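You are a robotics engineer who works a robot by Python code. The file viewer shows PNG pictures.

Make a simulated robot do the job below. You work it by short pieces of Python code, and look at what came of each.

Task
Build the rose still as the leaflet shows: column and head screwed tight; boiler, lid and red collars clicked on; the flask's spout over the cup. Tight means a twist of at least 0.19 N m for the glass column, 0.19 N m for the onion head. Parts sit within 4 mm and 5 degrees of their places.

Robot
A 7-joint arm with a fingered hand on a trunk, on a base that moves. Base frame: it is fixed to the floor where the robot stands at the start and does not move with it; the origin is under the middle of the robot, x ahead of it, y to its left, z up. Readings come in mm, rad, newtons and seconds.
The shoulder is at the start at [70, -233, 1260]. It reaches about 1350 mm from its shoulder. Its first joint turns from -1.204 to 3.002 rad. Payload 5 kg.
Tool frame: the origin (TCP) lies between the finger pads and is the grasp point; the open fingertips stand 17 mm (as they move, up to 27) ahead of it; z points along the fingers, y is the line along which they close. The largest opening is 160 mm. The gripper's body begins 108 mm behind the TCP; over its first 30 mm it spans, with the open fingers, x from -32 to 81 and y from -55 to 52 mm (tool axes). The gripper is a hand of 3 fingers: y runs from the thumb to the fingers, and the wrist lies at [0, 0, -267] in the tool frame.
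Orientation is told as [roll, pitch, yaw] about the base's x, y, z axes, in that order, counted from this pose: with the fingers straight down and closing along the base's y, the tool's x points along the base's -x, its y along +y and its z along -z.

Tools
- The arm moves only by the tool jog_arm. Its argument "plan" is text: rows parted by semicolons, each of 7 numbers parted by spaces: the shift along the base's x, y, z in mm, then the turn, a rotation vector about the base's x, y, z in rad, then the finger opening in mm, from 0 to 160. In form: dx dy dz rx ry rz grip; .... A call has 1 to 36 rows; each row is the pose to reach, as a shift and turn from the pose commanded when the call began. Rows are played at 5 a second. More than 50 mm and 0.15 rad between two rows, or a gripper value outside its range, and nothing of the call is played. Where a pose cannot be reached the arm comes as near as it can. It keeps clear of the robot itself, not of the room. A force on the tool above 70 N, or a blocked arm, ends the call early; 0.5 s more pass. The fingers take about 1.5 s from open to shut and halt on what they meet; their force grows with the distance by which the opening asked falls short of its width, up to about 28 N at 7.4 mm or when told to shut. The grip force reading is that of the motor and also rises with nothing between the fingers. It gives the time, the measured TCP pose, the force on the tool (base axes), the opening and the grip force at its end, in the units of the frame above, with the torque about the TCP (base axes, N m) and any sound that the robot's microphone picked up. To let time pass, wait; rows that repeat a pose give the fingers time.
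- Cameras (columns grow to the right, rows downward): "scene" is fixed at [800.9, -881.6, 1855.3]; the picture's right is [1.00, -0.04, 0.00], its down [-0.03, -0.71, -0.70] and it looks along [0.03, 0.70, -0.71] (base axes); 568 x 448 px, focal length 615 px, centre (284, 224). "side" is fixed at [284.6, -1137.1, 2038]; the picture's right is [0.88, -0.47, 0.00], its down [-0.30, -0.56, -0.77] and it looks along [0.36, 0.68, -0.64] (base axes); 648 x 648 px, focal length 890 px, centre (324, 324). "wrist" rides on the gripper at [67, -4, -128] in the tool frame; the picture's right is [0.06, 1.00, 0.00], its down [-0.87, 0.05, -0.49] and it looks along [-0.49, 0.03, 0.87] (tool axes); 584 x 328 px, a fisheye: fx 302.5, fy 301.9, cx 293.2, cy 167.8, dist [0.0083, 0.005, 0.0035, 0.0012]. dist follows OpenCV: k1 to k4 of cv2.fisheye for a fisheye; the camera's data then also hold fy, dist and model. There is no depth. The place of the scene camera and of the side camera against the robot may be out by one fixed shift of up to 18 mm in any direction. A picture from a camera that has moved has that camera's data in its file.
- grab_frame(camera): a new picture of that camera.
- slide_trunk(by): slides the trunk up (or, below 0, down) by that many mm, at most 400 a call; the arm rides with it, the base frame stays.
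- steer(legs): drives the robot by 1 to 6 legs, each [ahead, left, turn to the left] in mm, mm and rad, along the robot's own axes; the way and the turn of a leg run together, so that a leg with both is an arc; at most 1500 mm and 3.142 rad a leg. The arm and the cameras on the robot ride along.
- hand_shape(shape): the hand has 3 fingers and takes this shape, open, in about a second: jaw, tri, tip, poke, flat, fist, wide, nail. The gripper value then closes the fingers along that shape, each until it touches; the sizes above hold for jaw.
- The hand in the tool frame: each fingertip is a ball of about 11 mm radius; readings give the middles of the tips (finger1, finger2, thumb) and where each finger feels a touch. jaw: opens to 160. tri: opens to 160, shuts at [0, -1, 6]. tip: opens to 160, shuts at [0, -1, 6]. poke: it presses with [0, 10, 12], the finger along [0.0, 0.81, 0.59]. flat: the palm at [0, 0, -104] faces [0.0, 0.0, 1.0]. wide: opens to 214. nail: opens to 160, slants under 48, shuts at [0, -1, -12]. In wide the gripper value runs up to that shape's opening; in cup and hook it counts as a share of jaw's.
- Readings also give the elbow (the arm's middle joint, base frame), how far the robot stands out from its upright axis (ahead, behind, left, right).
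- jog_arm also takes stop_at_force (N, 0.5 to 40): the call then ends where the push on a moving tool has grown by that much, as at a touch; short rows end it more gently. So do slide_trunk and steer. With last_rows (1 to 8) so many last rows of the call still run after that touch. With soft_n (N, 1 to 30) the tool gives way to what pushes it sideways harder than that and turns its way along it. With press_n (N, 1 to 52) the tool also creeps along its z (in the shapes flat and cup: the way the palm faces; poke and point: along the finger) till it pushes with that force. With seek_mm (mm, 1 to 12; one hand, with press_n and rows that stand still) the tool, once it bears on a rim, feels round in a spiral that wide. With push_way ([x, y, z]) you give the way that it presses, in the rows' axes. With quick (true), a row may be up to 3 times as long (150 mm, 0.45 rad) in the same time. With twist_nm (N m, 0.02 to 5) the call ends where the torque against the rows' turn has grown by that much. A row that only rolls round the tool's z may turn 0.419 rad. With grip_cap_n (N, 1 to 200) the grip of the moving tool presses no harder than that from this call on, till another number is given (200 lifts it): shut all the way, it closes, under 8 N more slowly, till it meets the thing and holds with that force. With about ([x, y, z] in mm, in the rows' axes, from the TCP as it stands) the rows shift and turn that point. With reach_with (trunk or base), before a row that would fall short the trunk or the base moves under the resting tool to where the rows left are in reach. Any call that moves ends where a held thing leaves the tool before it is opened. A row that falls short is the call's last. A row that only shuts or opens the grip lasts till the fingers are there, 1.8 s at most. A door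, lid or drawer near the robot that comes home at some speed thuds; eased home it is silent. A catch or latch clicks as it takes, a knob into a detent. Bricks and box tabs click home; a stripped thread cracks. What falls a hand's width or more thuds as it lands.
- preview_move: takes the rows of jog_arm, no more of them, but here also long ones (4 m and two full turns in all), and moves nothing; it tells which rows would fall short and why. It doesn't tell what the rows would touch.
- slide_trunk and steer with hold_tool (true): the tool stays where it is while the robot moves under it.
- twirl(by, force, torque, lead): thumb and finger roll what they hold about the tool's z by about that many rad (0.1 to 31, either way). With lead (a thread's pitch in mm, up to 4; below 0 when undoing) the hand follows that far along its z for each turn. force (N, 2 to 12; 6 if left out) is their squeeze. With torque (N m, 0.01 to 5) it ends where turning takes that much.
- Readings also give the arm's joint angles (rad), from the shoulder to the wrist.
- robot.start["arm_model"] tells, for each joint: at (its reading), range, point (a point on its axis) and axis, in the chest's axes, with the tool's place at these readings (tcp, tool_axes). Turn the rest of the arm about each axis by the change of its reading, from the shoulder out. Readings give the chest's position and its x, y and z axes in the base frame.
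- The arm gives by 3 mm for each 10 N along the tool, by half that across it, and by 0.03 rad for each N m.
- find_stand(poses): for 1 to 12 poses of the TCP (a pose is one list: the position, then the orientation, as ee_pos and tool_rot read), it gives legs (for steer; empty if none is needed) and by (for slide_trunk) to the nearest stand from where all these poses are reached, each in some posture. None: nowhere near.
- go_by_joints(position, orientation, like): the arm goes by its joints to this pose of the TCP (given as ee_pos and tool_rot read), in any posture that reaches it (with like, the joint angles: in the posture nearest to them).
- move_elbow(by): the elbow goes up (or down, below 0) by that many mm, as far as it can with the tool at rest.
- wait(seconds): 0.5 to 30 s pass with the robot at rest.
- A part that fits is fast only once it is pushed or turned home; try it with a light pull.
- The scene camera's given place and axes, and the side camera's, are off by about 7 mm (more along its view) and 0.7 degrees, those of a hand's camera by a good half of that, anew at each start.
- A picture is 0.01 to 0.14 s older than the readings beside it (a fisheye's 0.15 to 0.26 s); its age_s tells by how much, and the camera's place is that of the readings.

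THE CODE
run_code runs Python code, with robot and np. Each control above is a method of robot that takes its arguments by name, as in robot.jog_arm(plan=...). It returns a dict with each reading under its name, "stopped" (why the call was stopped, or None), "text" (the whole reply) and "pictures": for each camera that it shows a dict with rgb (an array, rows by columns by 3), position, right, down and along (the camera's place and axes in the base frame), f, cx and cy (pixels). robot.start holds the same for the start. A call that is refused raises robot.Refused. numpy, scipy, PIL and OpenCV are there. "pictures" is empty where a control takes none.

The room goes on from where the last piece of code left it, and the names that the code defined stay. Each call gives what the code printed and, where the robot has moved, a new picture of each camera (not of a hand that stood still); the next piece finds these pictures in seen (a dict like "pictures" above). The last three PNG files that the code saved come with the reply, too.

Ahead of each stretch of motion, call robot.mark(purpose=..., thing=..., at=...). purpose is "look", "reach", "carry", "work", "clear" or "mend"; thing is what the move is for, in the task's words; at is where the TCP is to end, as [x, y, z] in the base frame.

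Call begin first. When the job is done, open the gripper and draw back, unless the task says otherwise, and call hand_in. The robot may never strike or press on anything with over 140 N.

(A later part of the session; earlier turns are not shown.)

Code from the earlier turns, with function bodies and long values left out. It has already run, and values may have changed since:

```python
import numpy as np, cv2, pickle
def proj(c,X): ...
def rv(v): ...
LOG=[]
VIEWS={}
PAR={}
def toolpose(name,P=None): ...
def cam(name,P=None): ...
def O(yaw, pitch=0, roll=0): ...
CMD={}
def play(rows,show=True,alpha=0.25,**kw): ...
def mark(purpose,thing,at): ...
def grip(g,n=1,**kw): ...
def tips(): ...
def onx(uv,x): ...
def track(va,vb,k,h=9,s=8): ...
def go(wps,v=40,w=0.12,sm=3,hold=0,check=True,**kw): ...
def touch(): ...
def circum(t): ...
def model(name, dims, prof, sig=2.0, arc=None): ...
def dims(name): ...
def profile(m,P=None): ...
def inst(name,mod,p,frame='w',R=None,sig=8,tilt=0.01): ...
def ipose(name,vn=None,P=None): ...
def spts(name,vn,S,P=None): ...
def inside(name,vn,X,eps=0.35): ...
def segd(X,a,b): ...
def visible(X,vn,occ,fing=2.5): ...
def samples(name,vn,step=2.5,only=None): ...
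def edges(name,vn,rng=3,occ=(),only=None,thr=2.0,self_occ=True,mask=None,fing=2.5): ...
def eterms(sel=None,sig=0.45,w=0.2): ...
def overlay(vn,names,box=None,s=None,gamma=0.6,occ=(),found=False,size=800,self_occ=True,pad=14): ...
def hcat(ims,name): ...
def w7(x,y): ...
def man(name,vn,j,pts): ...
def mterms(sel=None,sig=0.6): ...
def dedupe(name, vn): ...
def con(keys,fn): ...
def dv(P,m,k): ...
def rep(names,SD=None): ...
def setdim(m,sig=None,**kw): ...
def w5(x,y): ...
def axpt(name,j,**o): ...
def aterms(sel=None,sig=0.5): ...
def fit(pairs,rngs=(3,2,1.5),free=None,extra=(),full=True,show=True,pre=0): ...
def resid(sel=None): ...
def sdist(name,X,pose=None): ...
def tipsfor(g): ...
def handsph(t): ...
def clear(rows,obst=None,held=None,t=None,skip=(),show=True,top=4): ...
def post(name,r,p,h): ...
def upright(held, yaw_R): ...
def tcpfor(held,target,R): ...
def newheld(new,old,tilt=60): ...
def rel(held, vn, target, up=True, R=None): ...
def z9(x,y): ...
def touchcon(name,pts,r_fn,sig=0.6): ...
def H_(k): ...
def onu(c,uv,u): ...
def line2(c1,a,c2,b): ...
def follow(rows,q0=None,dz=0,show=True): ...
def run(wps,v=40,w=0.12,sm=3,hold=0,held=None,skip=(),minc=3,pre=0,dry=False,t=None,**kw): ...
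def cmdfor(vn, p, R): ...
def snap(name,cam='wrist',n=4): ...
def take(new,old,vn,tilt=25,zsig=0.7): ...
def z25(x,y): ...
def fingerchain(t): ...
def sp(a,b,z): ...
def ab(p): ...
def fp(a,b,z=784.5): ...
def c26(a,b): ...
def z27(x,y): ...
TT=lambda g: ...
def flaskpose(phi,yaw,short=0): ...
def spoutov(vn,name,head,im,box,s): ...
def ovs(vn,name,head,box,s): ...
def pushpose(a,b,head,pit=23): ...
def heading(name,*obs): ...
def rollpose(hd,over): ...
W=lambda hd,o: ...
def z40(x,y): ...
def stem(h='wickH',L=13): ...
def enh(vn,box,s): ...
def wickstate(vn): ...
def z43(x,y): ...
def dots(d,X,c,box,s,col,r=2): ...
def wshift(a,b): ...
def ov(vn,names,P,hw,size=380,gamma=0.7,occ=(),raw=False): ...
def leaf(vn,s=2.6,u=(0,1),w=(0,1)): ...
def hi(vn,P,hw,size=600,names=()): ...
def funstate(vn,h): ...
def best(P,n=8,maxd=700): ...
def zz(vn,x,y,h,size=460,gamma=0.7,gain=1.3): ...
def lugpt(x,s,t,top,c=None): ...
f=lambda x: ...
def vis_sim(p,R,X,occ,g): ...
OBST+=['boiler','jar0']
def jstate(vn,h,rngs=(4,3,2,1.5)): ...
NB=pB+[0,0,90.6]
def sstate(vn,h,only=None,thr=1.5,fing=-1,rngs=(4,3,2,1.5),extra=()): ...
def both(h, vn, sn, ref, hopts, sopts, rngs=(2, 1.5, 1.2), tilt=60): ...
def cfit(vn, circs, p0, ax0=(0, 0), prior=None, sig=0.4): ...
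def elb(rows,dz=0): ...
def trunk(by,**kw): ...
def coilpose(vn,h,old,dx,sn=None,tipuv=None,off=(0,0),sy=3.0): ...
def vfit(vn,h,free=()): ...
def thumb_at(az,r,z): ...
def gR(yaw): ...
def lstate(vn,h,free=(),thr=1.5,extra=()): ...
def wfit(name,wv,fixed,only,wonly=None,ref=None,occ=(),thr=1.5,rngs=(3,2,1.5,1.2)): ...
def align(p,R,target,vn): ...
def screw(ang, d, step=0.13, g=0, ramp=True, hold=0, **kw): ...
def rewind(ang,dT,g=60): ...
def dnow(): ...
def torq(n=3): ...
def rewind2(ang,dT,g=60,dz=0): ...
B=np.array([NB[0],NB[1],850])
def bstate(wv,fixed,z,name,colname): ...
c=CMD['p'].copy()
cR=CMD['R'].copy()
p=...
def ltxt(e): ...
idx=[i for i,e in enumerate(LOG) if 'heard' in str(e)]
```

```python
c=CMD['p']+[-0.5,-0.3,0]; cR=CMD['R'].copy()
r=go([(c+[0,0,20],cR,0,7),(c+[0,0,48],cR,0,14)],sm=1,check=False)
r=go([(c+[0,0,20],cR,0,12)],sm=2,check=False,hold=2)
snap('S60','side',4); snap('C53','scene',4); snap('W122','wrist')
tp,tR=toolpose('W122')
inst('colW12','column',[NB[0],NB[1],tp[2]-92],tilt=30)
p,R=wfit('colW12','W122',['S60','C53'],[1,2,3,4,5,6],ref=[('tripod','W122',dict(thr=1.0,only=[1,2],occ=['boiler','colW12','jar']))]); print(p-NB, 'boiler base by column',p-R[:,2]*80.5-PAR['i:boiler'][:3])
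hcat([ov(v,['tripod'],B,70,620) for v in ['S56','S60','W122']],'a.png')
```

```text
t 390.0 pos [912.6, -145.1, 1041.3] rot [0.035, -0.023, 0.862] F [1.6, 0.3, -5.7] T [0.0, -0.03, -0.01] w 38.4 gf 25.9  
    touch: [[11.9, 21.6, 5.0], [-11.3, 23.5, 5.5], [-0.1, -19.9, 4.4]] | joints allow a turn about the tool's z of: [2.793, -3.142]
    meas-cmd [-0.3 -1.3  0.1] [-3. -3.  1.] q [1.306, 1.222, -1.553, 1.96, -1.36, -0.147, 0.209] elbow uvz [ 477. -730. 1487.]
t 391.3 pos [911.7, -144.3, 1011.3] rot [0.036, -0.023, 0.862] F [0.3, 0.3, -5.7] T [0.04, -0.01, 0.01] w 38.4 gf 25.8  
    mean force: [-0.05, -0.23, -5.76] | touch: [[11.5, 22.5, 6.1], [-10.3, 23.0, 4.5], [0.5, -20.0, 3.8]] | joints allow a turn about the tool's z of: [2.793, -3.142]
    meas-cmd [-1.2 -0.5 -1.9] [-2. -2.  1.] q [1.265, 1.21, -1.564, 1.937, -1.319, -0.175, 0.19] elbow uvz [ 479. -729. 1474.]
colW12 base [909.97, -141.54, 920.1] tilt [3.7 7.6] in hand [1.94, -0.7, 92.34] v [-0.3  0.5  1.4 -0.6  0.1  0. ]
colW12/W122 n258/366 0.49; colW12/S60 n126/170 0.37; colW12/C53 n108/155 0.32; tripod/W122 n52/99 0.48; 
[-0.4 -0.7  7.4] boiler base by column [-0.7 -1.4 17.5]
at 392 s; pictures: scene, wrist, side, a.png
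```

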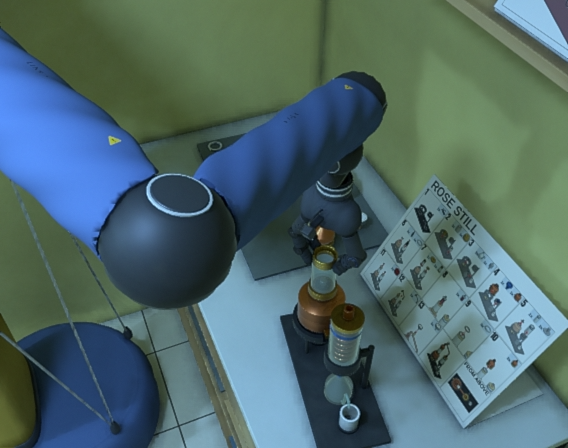

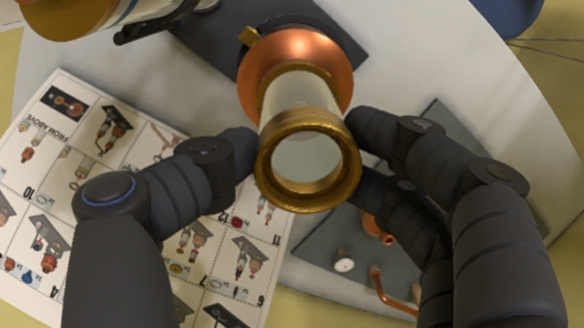

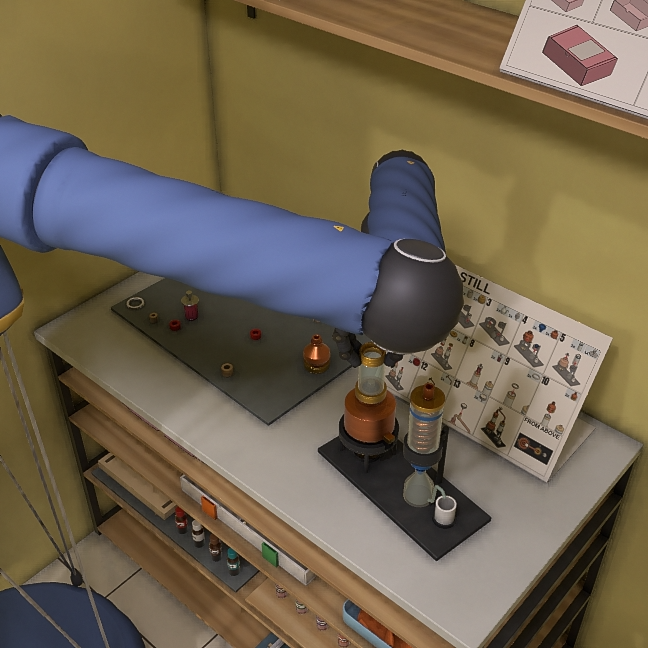

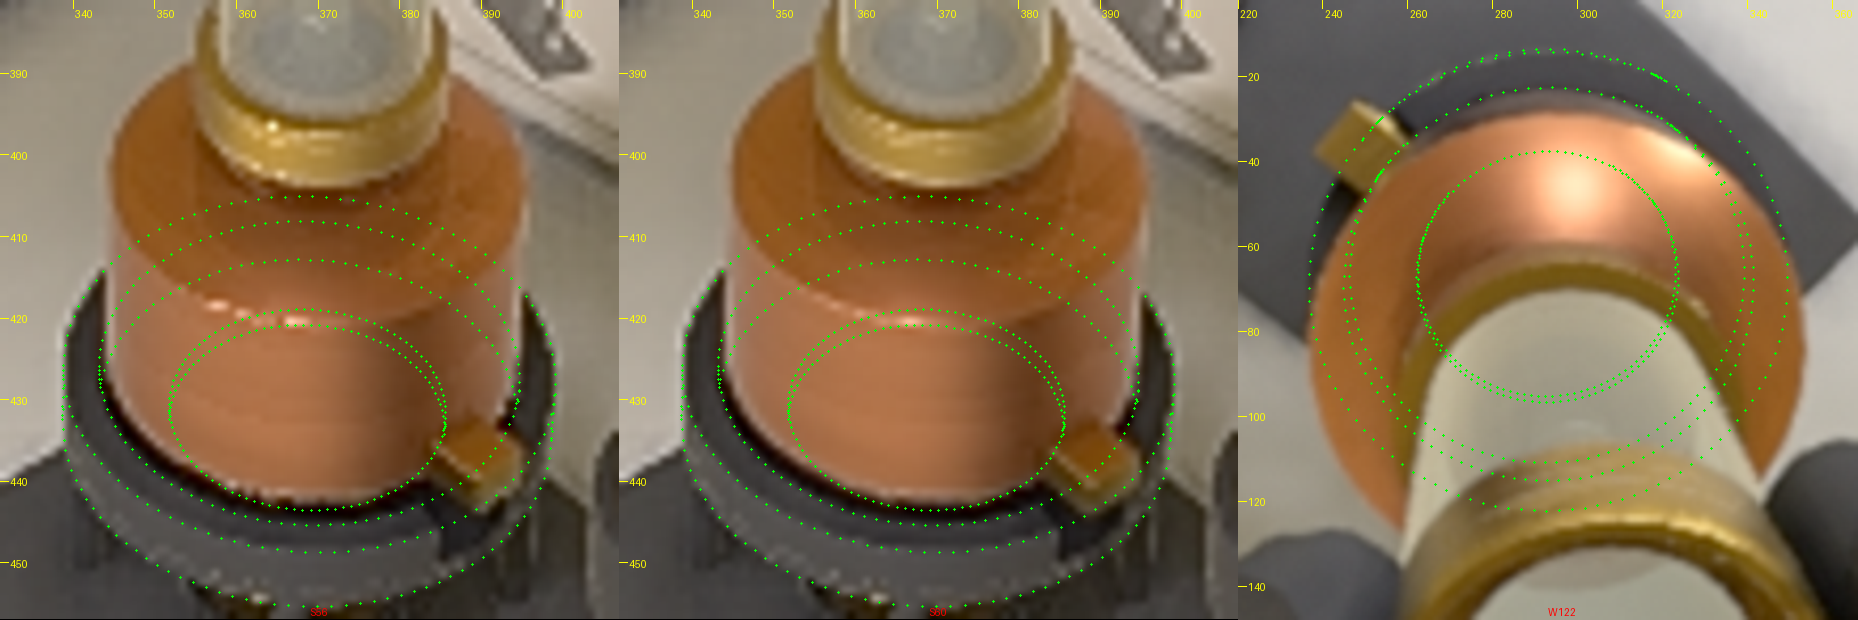

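```python
c=CMD['p']+[0.3,0.8,0]; cR=rv([0,0,-0.008])@CMD['R']
r=go([(c+[0,0,-2],cR,0,2),(c+[0,0,-28],cR,0,3)],sm=1,check=False,stop_at_force=12)
print(CMD['p'])
snap('S61','side',4)
hcat([ov(v,['boiler'],B,70,600) for v in ['S38','S61']],'a.png')
```

```text
t 394.6 pos [912.2, -141.9, 993.1] rot [0.04, -0.024, 0.852] F [-0.9, -0.3, -2.0] T [0.0, 0.05, -0.02] w 38.9 gf 25.7 STOP: stopped in row 10: the force on the tool changed by as much as was asked; the commanded pose now lies on the row's line, as far along as the tool got
    touch: [[11.7, 22.2, 4.8], [-11.0, 23.1, 4.5], [-0.2, -20.0, 4.4]] | joints allow a turn about the tool's z of: [2.793, -3.142] | stopped in row 10: the force on the tool changed by as much as was asked; the commanded pose now lies on the row's line, as far along as the tool got
    meas-cmd [-1.   1.1  7.9] [ 1.  0. -1.] q [1.239, 1.199, -1.566, 1.915, -1.293, -0.187, 0.183] elbow uvz [ 484. -725. 1468.]
[ 912.2 -141.9  993.1]
at 395 s; pictures: scene, wrist, side, a.png
```

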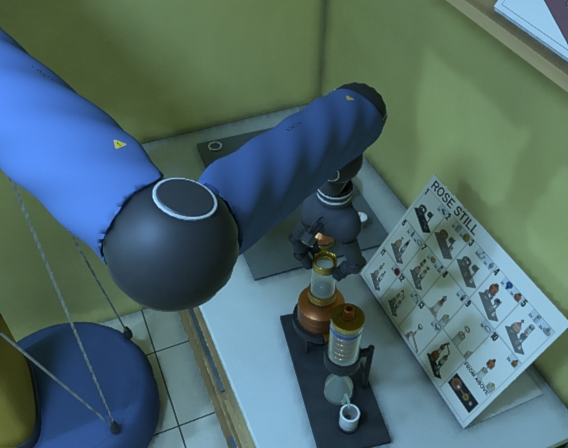

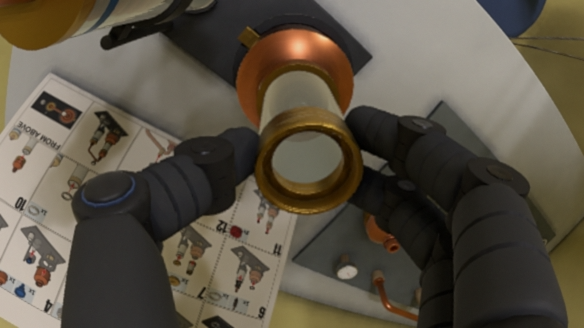

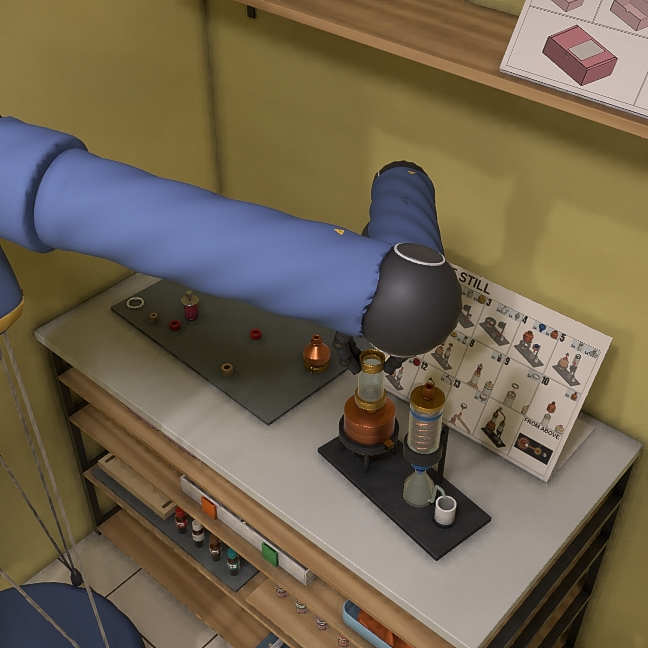

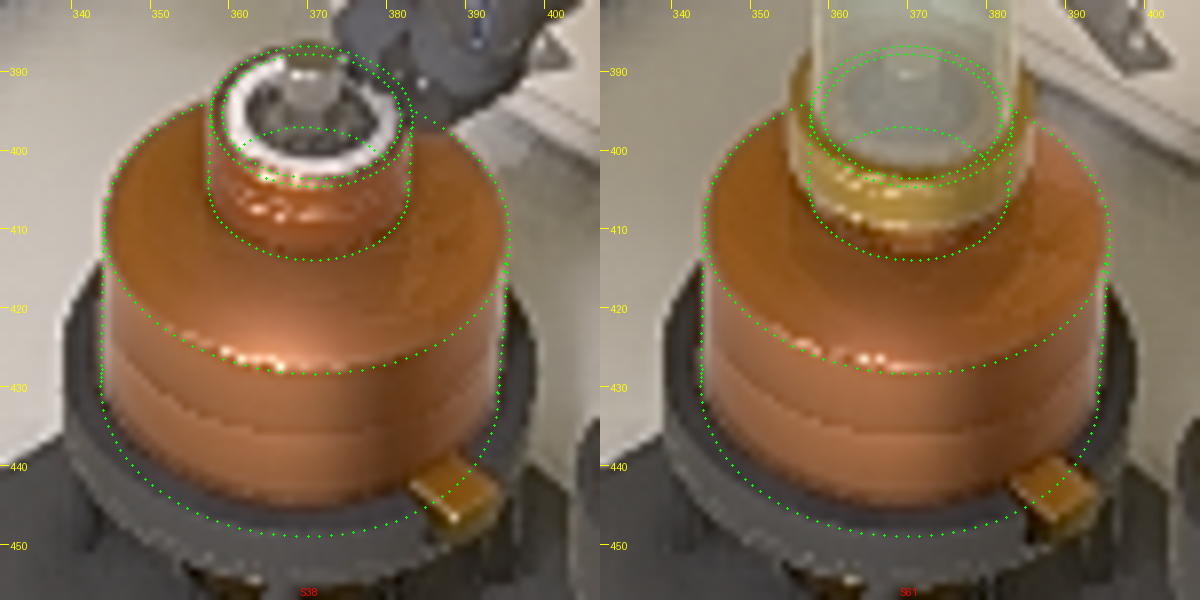

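```python
c=CMD['p'].copy(); cR=CMD['R'].copy()
r=play([(c+[0,0,-z],cR,0) for z in (2,4,6,8,10,10,10,10)])
print([l for l in r['text'].split('\n') if 'heard' in l], CMD['p'],c)
```

```text
t 396.3 pos [912.6, -143.0, 990.3] rot [0.038, -0.024, 0.856] F [-2.9, -2.6, 16.8] T [0.01, 0.08, 0.02] w 39.7 gf 25.8  
    mean force: [-3.56, -1.95, 17.03] | touch: [[12.0, 22.3, 5.6], [-11.5, 23.3, 4.8], [-0.4, -19.8, 3.6]] | joints allow a turn about the tool's z of: [2.793, -3.142]
    meas-cmd [ 0.4 -1.1  7.2] [-1. -2.  4.] q [1.232, 1.197, -1.564, 1.908, -1.288, -0.187, 0.175] elbow uvz [ 483. -724. 1467.]
[] [ 912.2 -141.9  983.1] [ 912.2 -141.9  993.1]
at 396 s; pictures: scene, wrist, side
```

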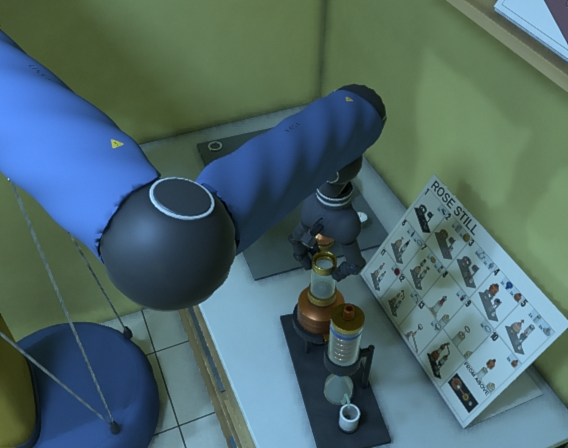

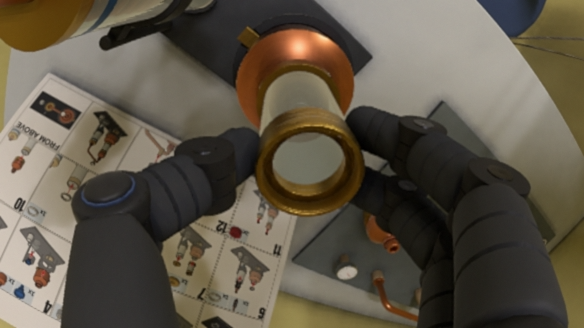

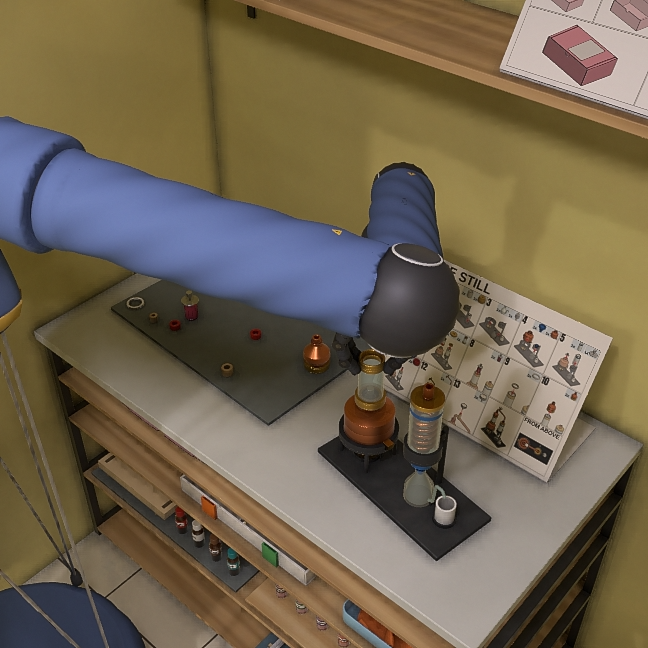

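```python
r=play([(c+[0,0,-z],cR,0) for z in (5,1)])
import linecache
ks=[k for k in linecache.cache if str(k).startswith('code')]
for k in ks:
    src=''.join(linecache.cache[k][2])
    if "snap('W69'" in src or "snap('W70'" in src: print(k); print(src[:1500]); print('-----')
print(len(ks))
```

```text
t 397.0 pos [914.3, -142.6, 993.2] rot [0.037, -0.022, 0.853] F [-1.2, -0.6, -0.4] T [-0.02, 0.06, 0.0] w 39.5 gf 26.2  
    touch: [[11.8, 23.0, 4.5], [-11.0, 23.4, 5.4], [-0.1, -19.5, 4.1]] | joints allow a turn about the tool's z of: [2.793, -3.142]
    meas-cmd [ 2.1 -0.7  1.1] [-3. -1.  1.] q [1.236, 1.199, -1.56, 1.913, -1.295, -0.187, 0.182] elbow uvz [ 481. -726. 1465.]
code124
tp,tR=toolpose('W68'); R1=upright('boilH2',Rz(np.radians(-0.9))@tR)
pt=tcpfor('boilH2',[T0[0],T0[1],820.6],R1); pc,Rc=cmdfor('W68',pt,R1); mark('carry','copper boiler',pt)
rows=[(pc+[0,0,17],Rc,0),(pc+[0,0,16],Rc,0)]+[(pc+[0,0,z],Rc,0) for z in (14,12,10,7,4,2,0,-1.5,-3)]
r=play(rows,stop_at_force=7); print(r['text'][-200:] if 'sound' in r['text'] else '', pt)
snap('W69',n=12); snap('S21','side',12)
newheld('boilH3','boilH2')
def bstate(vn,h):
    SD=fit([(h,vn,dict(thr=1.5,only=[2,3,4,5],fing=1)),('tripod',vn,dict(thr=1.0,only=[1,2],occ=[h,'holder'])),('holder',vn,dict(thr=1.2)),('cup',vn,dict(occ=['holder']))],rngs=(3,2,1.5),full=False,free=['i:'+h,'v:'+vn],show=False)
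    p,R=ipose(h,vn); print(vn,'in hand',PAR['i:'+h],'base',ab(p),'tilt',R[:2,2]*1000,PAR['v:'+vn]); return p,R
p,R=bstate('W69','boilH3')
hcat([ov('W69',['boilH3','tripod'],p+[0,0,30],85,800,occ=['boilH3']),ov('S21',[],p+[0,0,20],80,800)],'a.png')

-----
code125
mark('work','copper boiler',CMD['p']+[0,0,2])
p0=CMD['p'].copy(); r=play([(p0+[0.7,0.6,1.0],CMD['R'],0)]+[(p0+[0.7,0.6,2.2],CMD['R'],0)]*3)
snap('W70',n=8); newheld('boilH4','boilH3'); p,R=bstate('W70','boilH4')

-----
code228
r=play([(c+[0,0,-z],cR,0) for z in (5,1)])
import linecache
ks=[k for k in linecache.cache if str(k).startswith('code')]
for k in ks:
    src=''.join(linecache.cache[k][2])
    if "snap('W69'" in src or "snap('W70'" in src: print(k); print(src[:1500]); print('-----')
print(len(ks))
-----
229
at 397 s; pictures: scene, wrist, side
```

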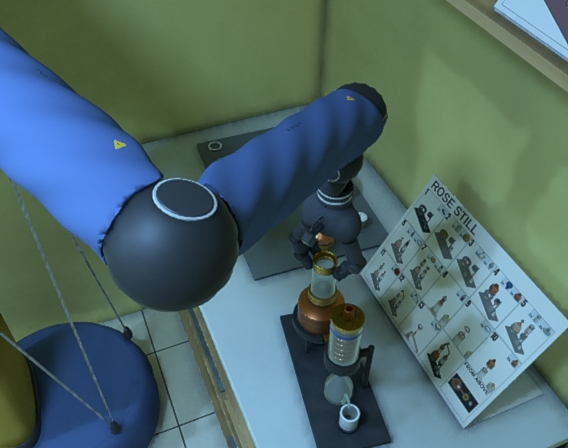

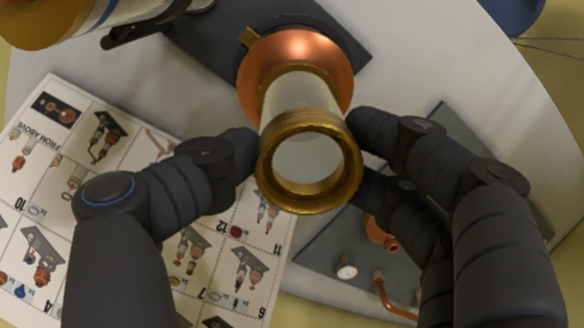

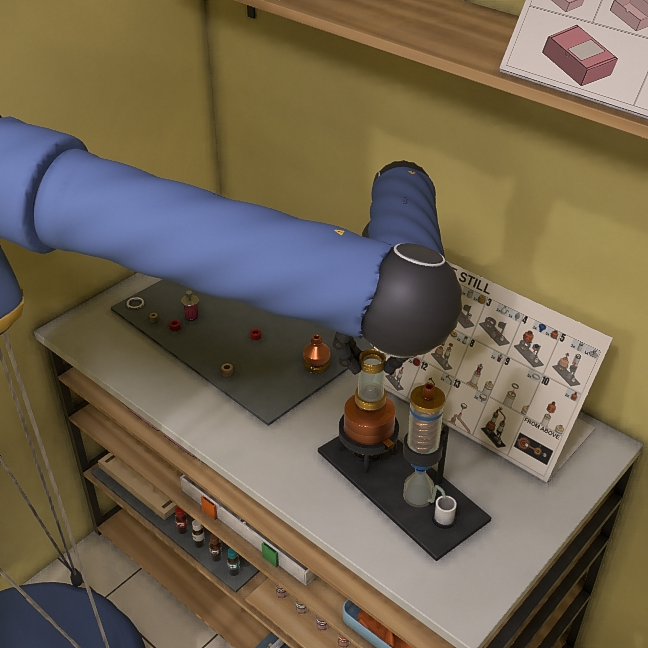

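```python
inst('column','column',[NB[0],NB[1],902.5]); 
if 'column' not in OBST: OBST.append('column')
import linecache
def src(name):
    for k in sorted([k for k in linecache.cache if str(k).startswith('code')],key=lambda s:int(s[4:]),reverse=True):
        s=''.join(linecache.cache[k][2]); i=s.find('def '+name+'(')
        if i>=0 and 'def src(' not in s:
            L=s[i:].split('\n'); out=[L[0]]
            for l in L[1:]:
                if l and not l.startswith(' '): break
                out.append(l)
            return '\n'.join(out)
for n in ['O','clear','play','run','mkrows']: print(src(n))
```

```text
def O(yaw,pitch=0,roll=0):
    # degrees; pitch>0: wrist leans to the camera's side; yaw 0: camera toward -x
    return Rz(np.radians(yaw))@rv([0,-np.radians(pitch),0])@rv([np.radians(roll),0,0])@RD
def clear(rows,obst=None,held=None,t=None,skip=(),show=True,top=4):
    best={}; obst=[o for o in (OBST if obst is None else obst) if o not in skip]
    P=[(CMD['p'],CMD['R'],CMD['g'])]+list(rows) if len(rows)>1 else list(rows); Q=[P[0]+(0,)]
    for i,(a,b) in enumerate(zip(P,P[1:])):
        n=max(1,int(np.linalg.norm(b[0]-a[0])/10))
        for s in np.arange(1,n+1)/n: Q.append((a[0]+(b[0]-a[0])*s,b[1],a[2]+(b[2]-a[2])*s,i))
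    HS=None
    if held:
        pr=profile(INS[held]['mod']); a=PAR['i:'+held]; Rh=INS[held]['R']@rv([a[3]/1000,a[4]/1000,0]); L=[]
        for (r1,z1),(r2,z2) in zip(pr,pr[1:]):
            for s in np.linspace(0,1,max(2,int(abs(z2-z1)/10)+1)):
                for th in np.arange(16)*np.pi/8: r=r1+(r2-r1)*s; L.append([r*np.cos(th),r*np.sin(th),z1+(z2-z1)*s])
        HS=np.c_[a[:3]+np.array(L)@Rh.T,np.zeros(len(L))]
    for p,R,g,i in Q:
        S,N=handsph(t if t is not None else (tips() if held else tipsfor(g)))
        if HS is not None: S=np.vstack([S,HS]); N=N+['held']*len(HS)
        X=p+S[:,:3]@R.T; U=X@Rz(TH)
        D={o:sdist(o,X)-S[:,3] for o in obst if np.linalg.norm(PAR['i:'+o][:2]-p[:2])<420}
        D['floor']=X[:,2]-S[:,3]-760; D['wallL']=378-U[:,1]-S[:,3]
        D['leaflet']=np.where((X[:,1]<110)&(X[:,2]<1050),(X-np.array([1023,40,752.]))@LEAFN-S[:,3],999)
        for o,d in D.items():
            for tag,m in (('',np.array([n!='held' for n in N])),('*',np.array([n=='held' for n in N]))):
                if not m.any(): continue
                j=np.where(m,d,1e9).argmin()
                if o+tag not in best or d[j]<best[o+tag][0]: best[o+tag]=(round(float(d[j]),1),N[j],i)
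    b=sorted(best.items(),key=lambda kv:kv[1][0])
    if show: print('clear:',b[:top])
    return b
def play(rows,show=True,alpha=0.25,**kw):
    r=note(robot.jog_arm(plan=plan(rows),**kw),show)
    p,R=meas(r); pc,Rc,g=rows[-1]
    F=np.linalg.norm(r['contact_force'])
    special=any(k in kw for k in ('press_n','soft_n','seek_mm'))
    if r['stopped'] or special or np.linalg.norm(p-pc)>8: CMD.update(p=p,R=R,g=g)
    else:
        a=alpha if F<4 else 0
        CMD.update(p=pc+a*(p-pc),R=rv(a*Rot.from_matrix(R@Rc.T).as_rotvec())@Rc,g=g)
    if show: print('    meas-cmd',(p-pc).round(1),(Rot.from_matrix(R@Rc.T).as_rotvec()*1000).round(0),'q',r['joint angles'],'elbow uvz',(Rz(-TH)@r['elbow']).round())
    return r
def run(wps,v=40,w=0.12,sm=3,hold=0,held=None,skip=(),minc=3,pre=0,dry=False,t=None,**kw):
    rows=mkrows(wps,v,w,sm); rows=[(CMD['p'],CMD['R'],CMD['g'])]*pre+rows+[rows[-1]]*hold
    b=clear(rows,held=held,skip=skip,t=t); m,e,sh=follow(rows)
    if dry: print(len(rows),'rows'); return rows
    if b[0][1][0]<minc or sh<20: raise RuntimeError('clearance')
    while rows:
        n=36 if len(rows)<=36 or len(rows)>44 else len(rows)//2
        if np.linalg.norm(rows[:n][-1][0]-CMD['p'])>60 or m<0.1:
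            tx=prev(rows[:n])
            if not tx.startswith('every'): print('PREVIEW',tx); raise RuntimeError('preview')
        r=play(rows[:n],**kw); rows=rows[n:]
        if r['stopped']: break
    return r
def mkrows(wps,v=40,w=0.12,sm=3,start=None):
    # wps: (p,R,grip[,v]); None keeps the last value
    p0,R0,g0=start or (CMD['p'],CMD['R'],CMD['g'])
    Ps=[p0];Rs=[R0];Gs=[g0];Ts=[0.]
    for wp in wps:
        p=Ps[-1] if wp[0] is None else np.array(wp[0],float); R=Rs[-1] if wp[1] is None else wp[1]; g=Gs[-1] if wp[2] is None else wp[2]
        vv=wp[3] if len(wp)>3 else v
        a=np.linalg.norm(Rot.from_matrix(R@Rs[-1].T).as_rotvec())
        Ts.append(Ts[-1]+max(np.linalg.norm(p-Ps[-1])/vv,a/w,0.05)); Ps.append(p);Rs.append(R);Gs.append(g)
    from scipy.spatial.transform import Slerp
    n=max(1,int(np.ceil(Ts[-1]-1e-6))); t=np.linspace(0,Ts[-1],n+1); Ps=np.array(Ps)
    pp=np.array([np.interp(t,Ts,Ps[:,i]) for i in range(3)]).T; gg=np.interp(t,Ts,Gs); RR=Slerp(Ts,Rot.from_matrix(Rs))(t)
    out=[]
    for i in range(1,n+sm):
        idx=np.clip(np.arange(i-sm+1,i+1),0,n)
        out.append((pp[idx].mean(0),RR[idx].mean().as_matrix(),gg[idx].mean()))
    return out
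at 397 s; pictures: none, as the robot has not moved
```

```python
Bc=np.array([NB[0],NB[1],861.])
g_keep=CMD['g']; CMD['g']=66
for yaw,pit in [(-20,40),(-30,40),(-30,45),(-40,42)]:
    Rb=O(yaw,pit)@rv([-0.015,0,0]); pb=Bc-Rb@np.array([0,0.3,5.5])
    wps=[(CMD['p']+[-4,0,-3],O(yaw*0.6+20,15),66),(pb+[-4,2,100],O(yaw,pit-5),84),(pb+[0,0,45],Rb,112,25),(pb,Rb,112,16)]
    print(yaw,pit); rows=run(wps,dry=True,skip=('sieve',))
    b=clear(rows[3:],skip=('sieve',),show=False); print('   ',b[:6])
CMD['g']=g_keep
```

```text
-20 40
clear: [('boiler', (8.8, 'thc', 16)), ('column', (10.2, 'f1c', 0)), ('tripod', (10.6, 'f1c', 18)), ('leg0', (32.5, 'f1c', 18))]
joint margin (0.25, 5, 12) err 0.0 q [ 0.7  1.1 -1.4  2.  -0.7 -1.3  1.1] shelf (133, 0)
19 rows
    [('boiler', (8.8, 'thc', 13)), ('column', (10.2, 'f1c', 0)), ('tripod', (10.6, 'f1c', 15)), ('leg0', (32.5, 'f1c', 15)), ('leg3', (36.4, 'thc', 15)), ('lid', (38.4, 'thb', 2))]
-30 40
clear: [('boiler', (8.8, 'thc', 17)), ('column', (10.2, 'f1c', 0)), ('tripod', (10.7, 'f1c', 19)), ('leg0', (28.6, 'f1c', 19))]
joint margin (0.12, 5, 14) err 0.0 q [ 1.2  0.9 -2.   1.9 -1.3 -1.1  2.1] shelf (133, 0)
20 rows
    [('boiler', (8.8, 'thc', 14)), ('column', (10.2, 'f1c', 0)), ('tripod', (10.7, 'f1c', 16)), ('leg0', (28.6, 'f1c', 16)), ('leg3', (34.6, 'thc', 16)), ('lid', (38.6, 'thb', 2))]
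-30 45
clear: [('boiler', (8.8, 'thc', 18)), ('tripod', (9.7, 'f1c', 20)), ('column', (10.2, 'f1c', 0)), ('leg0', (27.4, 'f1c', 20))]
joint margin (0.04, 5, 16) err 0.0 q [ 1.3  0.8 -2.3  1.9 -1.4 -1.1  2.4] shelf (133, 0)
21 rows
    [('boiler', (8.8, 'thc', 15)), ('tripod', (9.7, 'f1c', 17)), ('column', (10.2, 'f1c', 0)), ('leg0', (27.4, 'f1c', 17)), ('leg3', (34.6, 'thc', 17)), ('lid', (38.6, 'thb', 2))]
-40 42
clear: [('boiler', (8.8, 'thc', 19)), ('column', (10.2, 'f1c', 0)), ('tripod', (10.3, 'f1c', 21)), ('leg0', (26.3, 'f1c', 21))]
joint margin (0.05, 5, 17) err 0.0 q [ 1.4  0.7 -2.3  1.9 -1.4 -0.9  2.6] shelf (132, 0)
22 rows
    [('boiler', (8.8, 'thc', 16)), ('column', (10.2, 'f1c', 0)), ('tripod', (10.3, 'f1c', 18)), ('leg0', (26.3, 'f1c', 18)), ('leg3', (34.7, 'thc', 18)), ('lid', (38.9, 'thb', 2))]
at 397 s; pictures: none, as the robot has not moved
```

```python
yaw,pit=-20,40
Rb=O(yaw,pit)@rv([-0.015,0,0]); pb=Bc-Rb@np.array([0,0.3,5.5])
mark('mend','boiler',pb.tolist())
r=grip(66)
wps=[(CMD['p']+[-4,0,-3],O(yaw*0.6+20,15),66),(pb+[-4,2,100],O(yaw,pit-5),84),(pb+[0,0,45],Rb,112,25),(pb+[0,0,2],Rb,112,16)]
r=run(wps,skip=('sieve',),hold=3)
snap('W123','wrist'); snap('S62','side',4); snap('C54','scene',4)
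fit([('boiler','W123',dict(thr=1.5,only=[1,2],occ=['tripod','column'],fing=1)),('tripod','W123',dict(thr=1.0,only=[1,2],occ=['boiler'])),('column','W123',dict(thr=1.5,only=[1,2,3,4,5],fing=1))],rngs=(5,4,3,2,1.5),full=False,free=['v:W123'],show=False); print(PAR['v:W123']); resid(lambda a,b:b=='W123')
tp,tR=toolpose('W123'); print(tR.T@(Bc-tp),tips())
hcat([ov('W123',['boiler','tripod','column'],Bc+[0,0,10],90,900)],'a.png')
```

```text
t 398.6 pos [914.0, -142.9, 993.4] rot [0.037, -0.023, 0.855] F [-0.6, 0.0, -0.5] T [-0.04, -0.05, -0.01] w 65.6 gf 0.0  
    mean force: [0.04, 0.39, -1.42] | joints allow a turn about the tool's z of: [2.793, -3.142]
    meas-cmd [ 1.8 -1.   1.3] [-3. -2.  3.] q [1.234, 1.199, -1.56, 1.915, -1.295, -0.188, 0.182] elbow uvz [ 482. -727. 1467.]
clear: [('boiler', (8.8, 'thc', 17)), ('column', (10.2, 'f1c', 0)), ('tripod', (12.3, 'f1c', 18)), ('leg0', (34.2, 'f1c', 21))]
joint margin (0.26, 5, 13) err 0.0 q [ 0.6  1.1 -1.3  2.  -0.7 -1.3  1. ] shelf (133, 0)
t 403.7 pos [905.2, -141.5, 867.1] rot [0.011, -0.698, -0.355] F [0.1, -0.7, 0.3] T [0.01, 0.02, 0.04] w 104.3 gf 0.2  
    mean force: [0.02, 0.05, -0.06] | joints allow a turn about the tool's z of: [4.887, -4.887]
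    meas-cmd [-1.7 -1.5 -0.1] [-3.  1. -9.] q [0.972, 1.08, -1.754, 2.011, -0.836, -1.236, 1.365] elbow uvz [ 498. -693. 1375.]
[ 1.4 -1.1 -0.3  2.3 -0.  -0. ]
boiler/W123 n70/122 0.86; tripod/W123 n85/105 0.52; column/W123 n144/215 0.54; 
[2.  1.9 5.7] [[ 14.4  65.4   6.1]
 [-14.9  65.8   6. ]
 [  0.5 -68.1   4.5]]
at 405 s; pictures: scene, wrist, side, a.png
```

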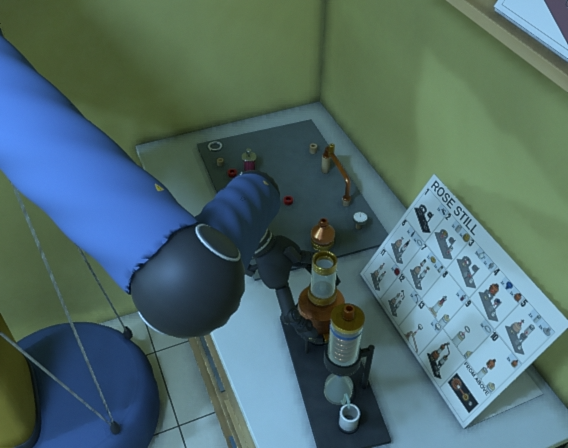

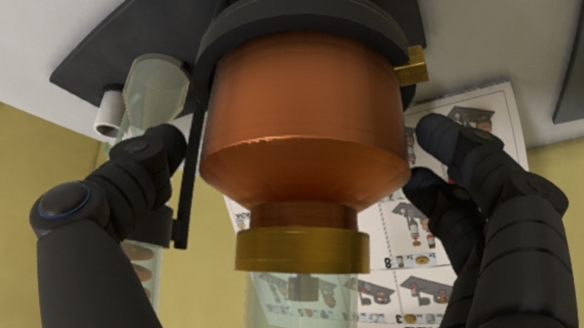

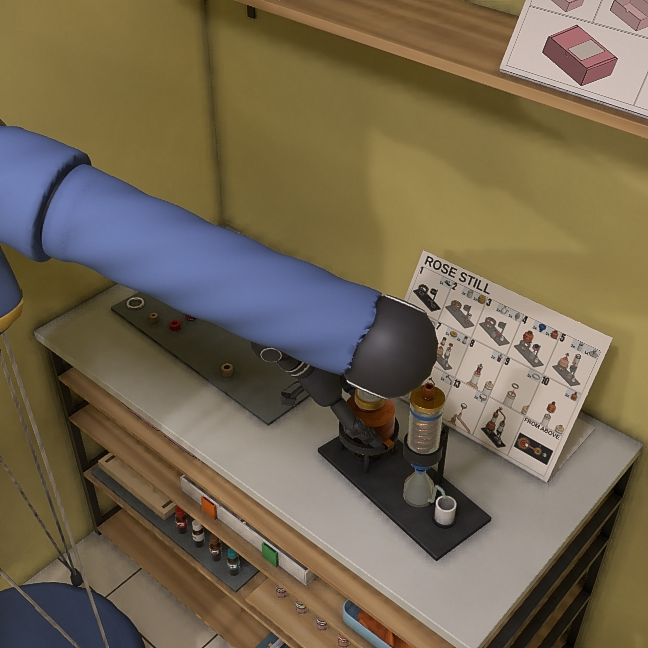

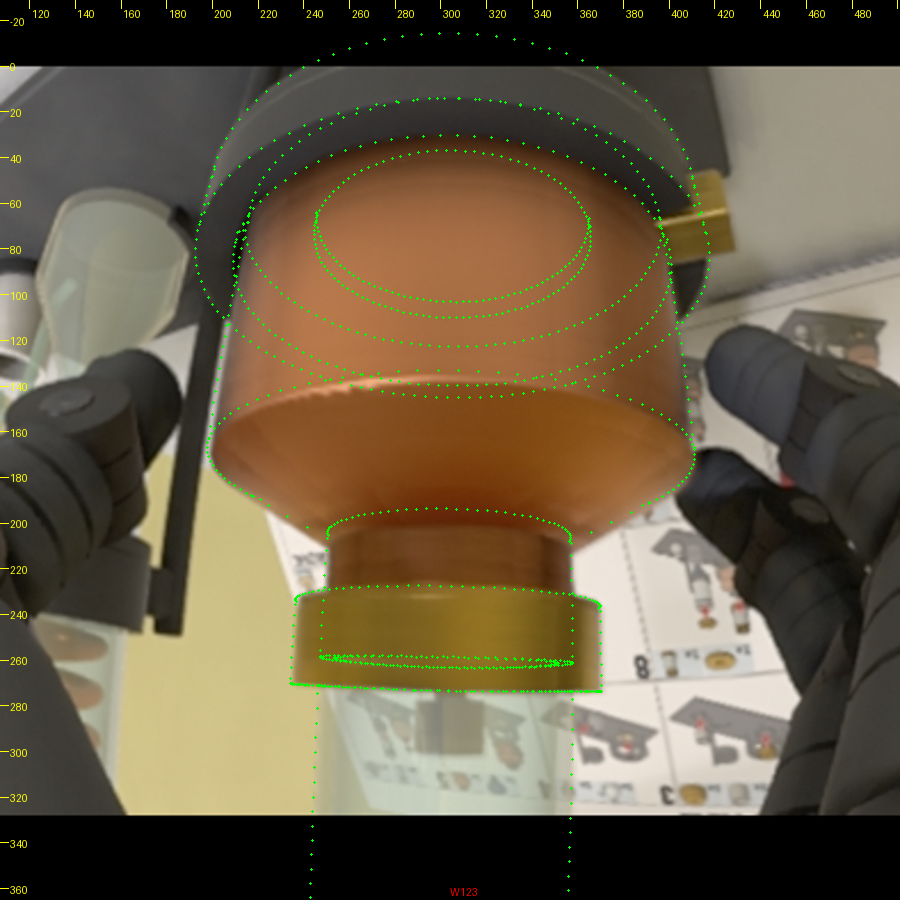

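```python
sh=tR@np.array([2,1.6,0.2])
c=CMD['p']+sh; cR=CMD['R'].copy()
r=play([(c,cR,102),(c,cR,0)],grip_cap_n=20)
c=CMD['p'].copy(); cR=CMD['R'].copy()
r=go([(c+[0,0,-10],cR,0,1.5)],sm=1,check=False,stop_at_force=12)
print([l for l in r['text'].split('\n') if 'heard' in l])
```

```text
t 408.6 pos [905.3, -138.9, 866.1] rot [0.011, -0.698, -0.355] F [0.0, 0.4, 0.1] T [-0.02, 0.02, -0.07] w 86.7 gf 19.8  
    touch: [[13.1, 44.7, 7.9], [-13.6, 45.0, 4.7], [-2.7, -47.4, 5.4]] | joints allow a turn about the tool's z of: [4.887, -4.887]
    meas-cmd [-0.8 -0.9  0.3] [-3.  1. -9.] q [0.967, 1.073, -1.749, 2.007, -0.845, -1.239, 1.374] elbow uvz [ 502. -692. 1369.]
t 410.1 pos [905.1, -139.2, 865.8] rot [0.006, -0.7, -0.356] F [-1.3, 0.7, 2.2] T [-0.06, 0.11, -0.06] w 85.5 gf 20.5 STOP: stopped in row 5: the force on the tool changed by as much as was asked; the commanded pose now lies on the row's line, as far along as the tool got
    touch: [[14.2, 44.5, 7.4], [-14.0, 45.1, 4.5], [-1.9, -48.0, 5.5]] | joints allow a turn about the tool's z of: [4.887, -4.887] | heard: snap | stopped in row 5: the force on the tool changed by as much as was asked; the commanded pose now lies on the row's line, as far along as the tool got
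    meas-cmd [-1.  -1.2 10. ] [ -7.   1. -13.] q [0.956, 1.072, -1.735, 2.005, -0.867, -1.244, 1.389] elbow uvz [ 501. -691. 1365.]
['heard: snap']
at 410 s; pictures: scene, wrist, side
```

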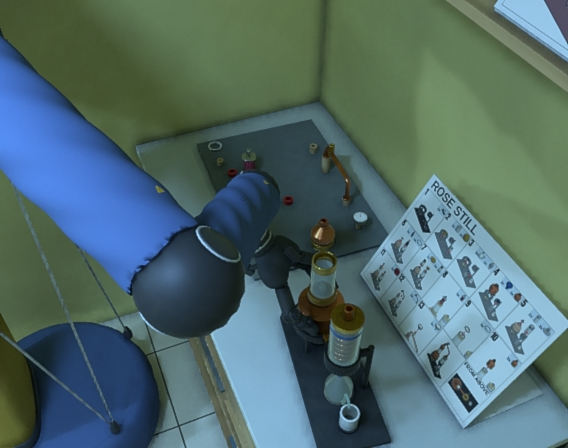

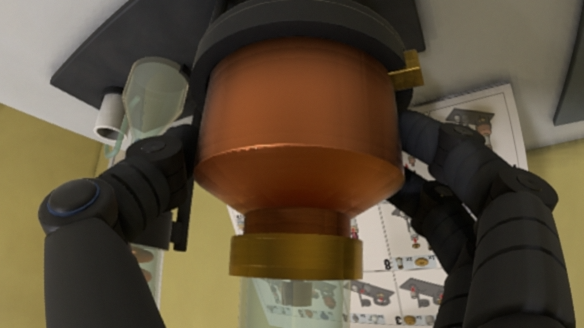

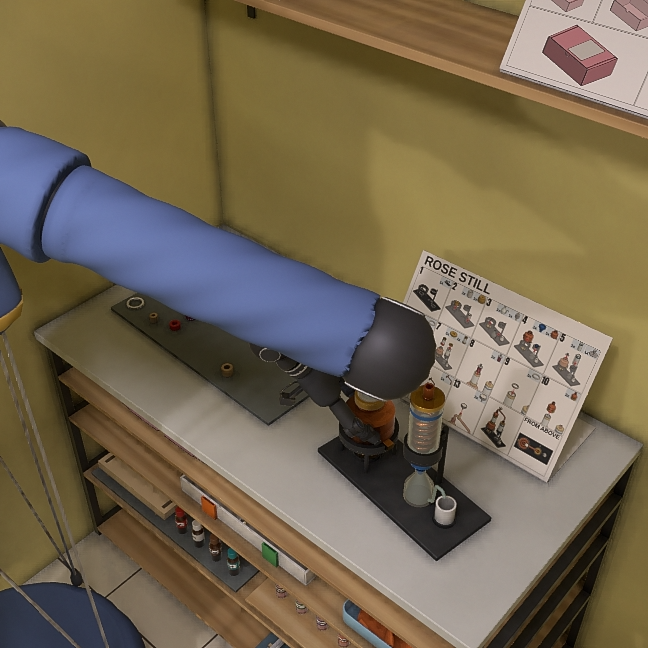

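```python
snap('S63','side',4); snap('W124','wrist')
c=CMD['p'].copy(); cR=CMD['R'].copy()
mark('work','boiler',(c+[0,0,3]).tolist())
r=play([(c+[0,0,z],cR,0) for z in (1.5,3,4,4,4)])
print([l for l in r['text'].split('\n') if 'heard' in l])
snap('S64','side',4); snap('W125','wrist')
hcat([ov(v,[],np.array([NB[0],NB[1],835]),75,700) for v in ['W124','W125']],'a.png')
```

```text
t 411.1 pos [905.1, -139.3, 866.2] rot [0.005, -0.695, -0.352] F [-2.5, 2.9, -7.6] T [-0.05, 0.07, -0.2] w 85.6 gf 20.3  
    mean force: [-1.99, 2.9, -7.19] | touch: [[13.0, 43.6, 6.9], [-14.5, 45.0, 4.7], [-1.2, -48.3, 5.7]] | joints allow a turn about the tool's z of: [4.887, -4.887]
    meas-cmd [ 0.  -0.1 -3.6] [1. 5. 3.] q [0.958, 1.073, -1.735, 2.007, -0.866, -1.239, 1.386] elbow uvz [ 502. -693. 1368.]
[]
at 411 s; pictures: scene, wrist, side, a.png
```

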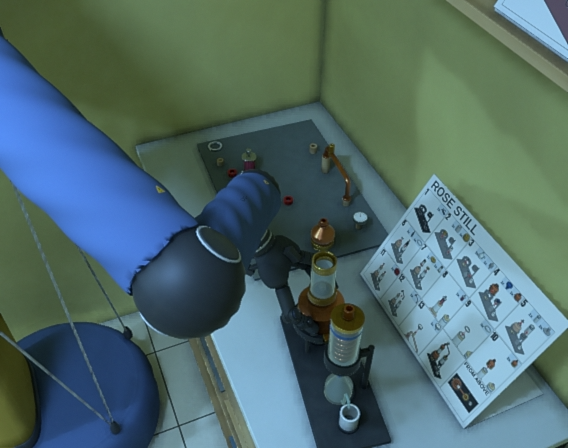

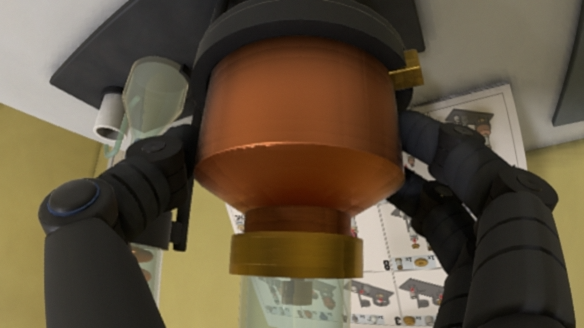

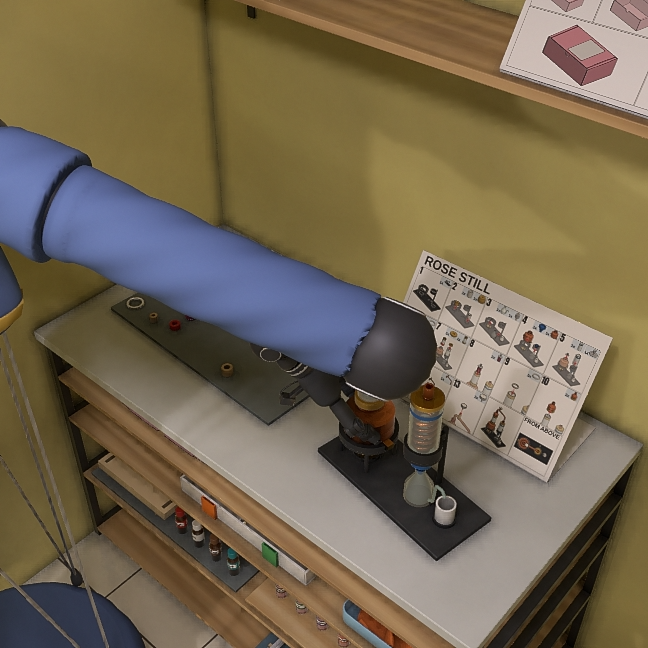

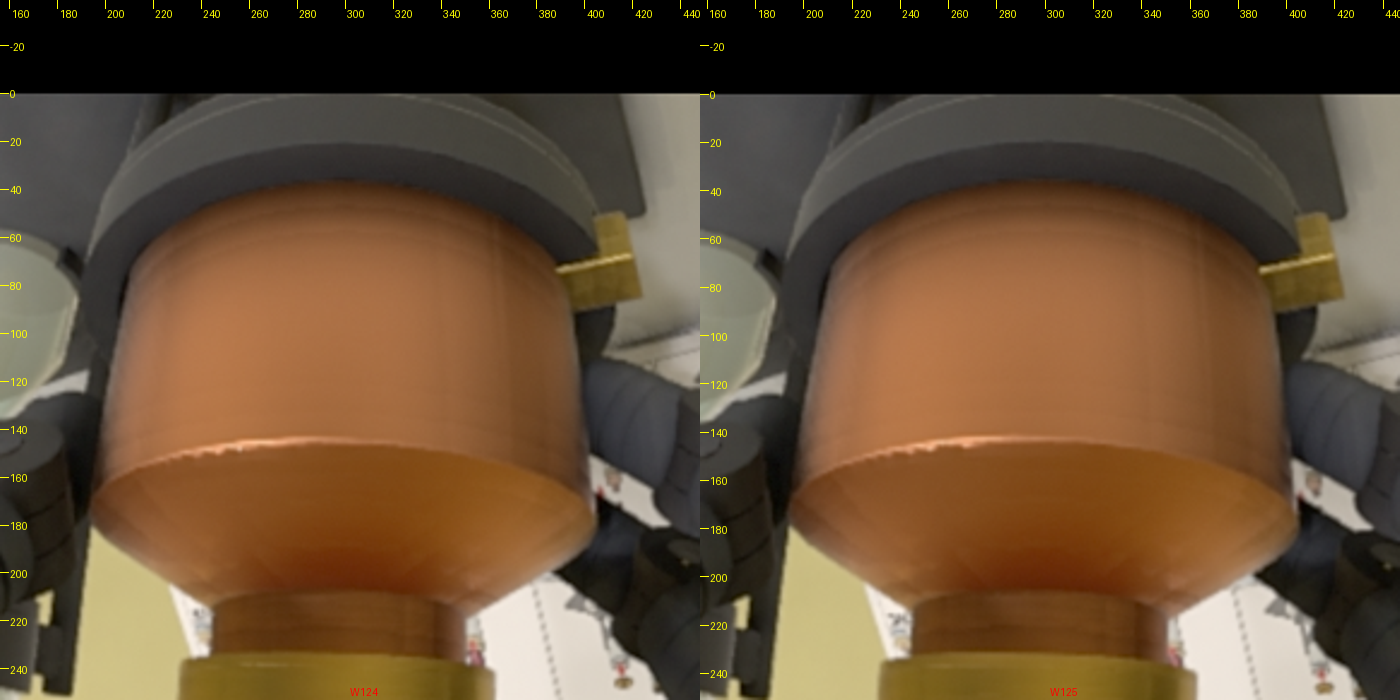

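```python
mark('clear','boiler',(c+[-60,20,40]).tolist())
r=play([(c+[0,0,1],cR,0),(c+[0,0,1],cR,112)])
print([l for l in r['text'].split('\n') if 'heard' in l])
Pb=np.array(PAR['p:basket']); print(Pb,PAR['i:o_basket'],PAR['d:o_basket'])
Pbm=np.array([Pb[0],Pb[1],800.]); bb=best(Pbm,16); print(bb)
hcat([ov(v[1],[],Pbm,50,470,gamma=0.6) for v in bb[:4]],'a.png')
hcat([ov(v[1],[],Pbm,50,470,gamma=0.6) for v in bb[4:8]],'b.png')
hcat([ov(v[1],[],Pbm,50,470,gamma=0.6) for v in bb[8:11]]+[ov('S49',[],Pbm,50,470,gamma=0.6)],'c.png')
```

```text
t 412.6 pos [905.5, -139.1, 865.9] rot [0.01, -0.7, -0.349] F [0.6, -0.4, -0.1] T [-0.03, 0.0, -0.02] w 109.8 gf 0.1  
    joints allow a turn about the tool's z of: [4.887, -4.887]
    meas-cmd [ 0.4  0.1 -0.9] [ 3. -1. 10.] q [0.965, 1.077, -1.749, 2.009, -0.833, -1.241, 1.358] elbow uvz [ 498. -690. 1367.]
[]
[763.6 409.7 831.8] [762.2 409.8 762.9   0.    0. ] [71.2]
[(161, 'W76', [247.0, 262.0], 42), (168, 'W77', [248.0, 248.0], 44), (179, 'W39', [217.0, 277.0], 39), (183, 'W40', [220.0, 268.0], 40), (183, 'W75', [249.0, 225.0], 49), (195, 'W38', [224.0, 249.0], 44), (239, 'W107', [221.0, 218.0], 49), (239, 'W108', [221.0, 220.0], 49), (246, 'W4', [107.0, 51.0], 48), (247, 'W3', [106.0, 53.0], 48), (248, 'W37', [233.0, 178.0], 32), (258, 'W14', [16.0, 31.0], 41), (267, 'W17', [58.0, 38.0], 48), (272, 'W106', [228.0, 189.0], 55), (287, 'W99', [505.0, 61.0], 49), (357, 'W13', [482.0, 19.0], 56)]
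at 413 s; pictures: scene, wrist, side, a.png, b.png, c.png
```

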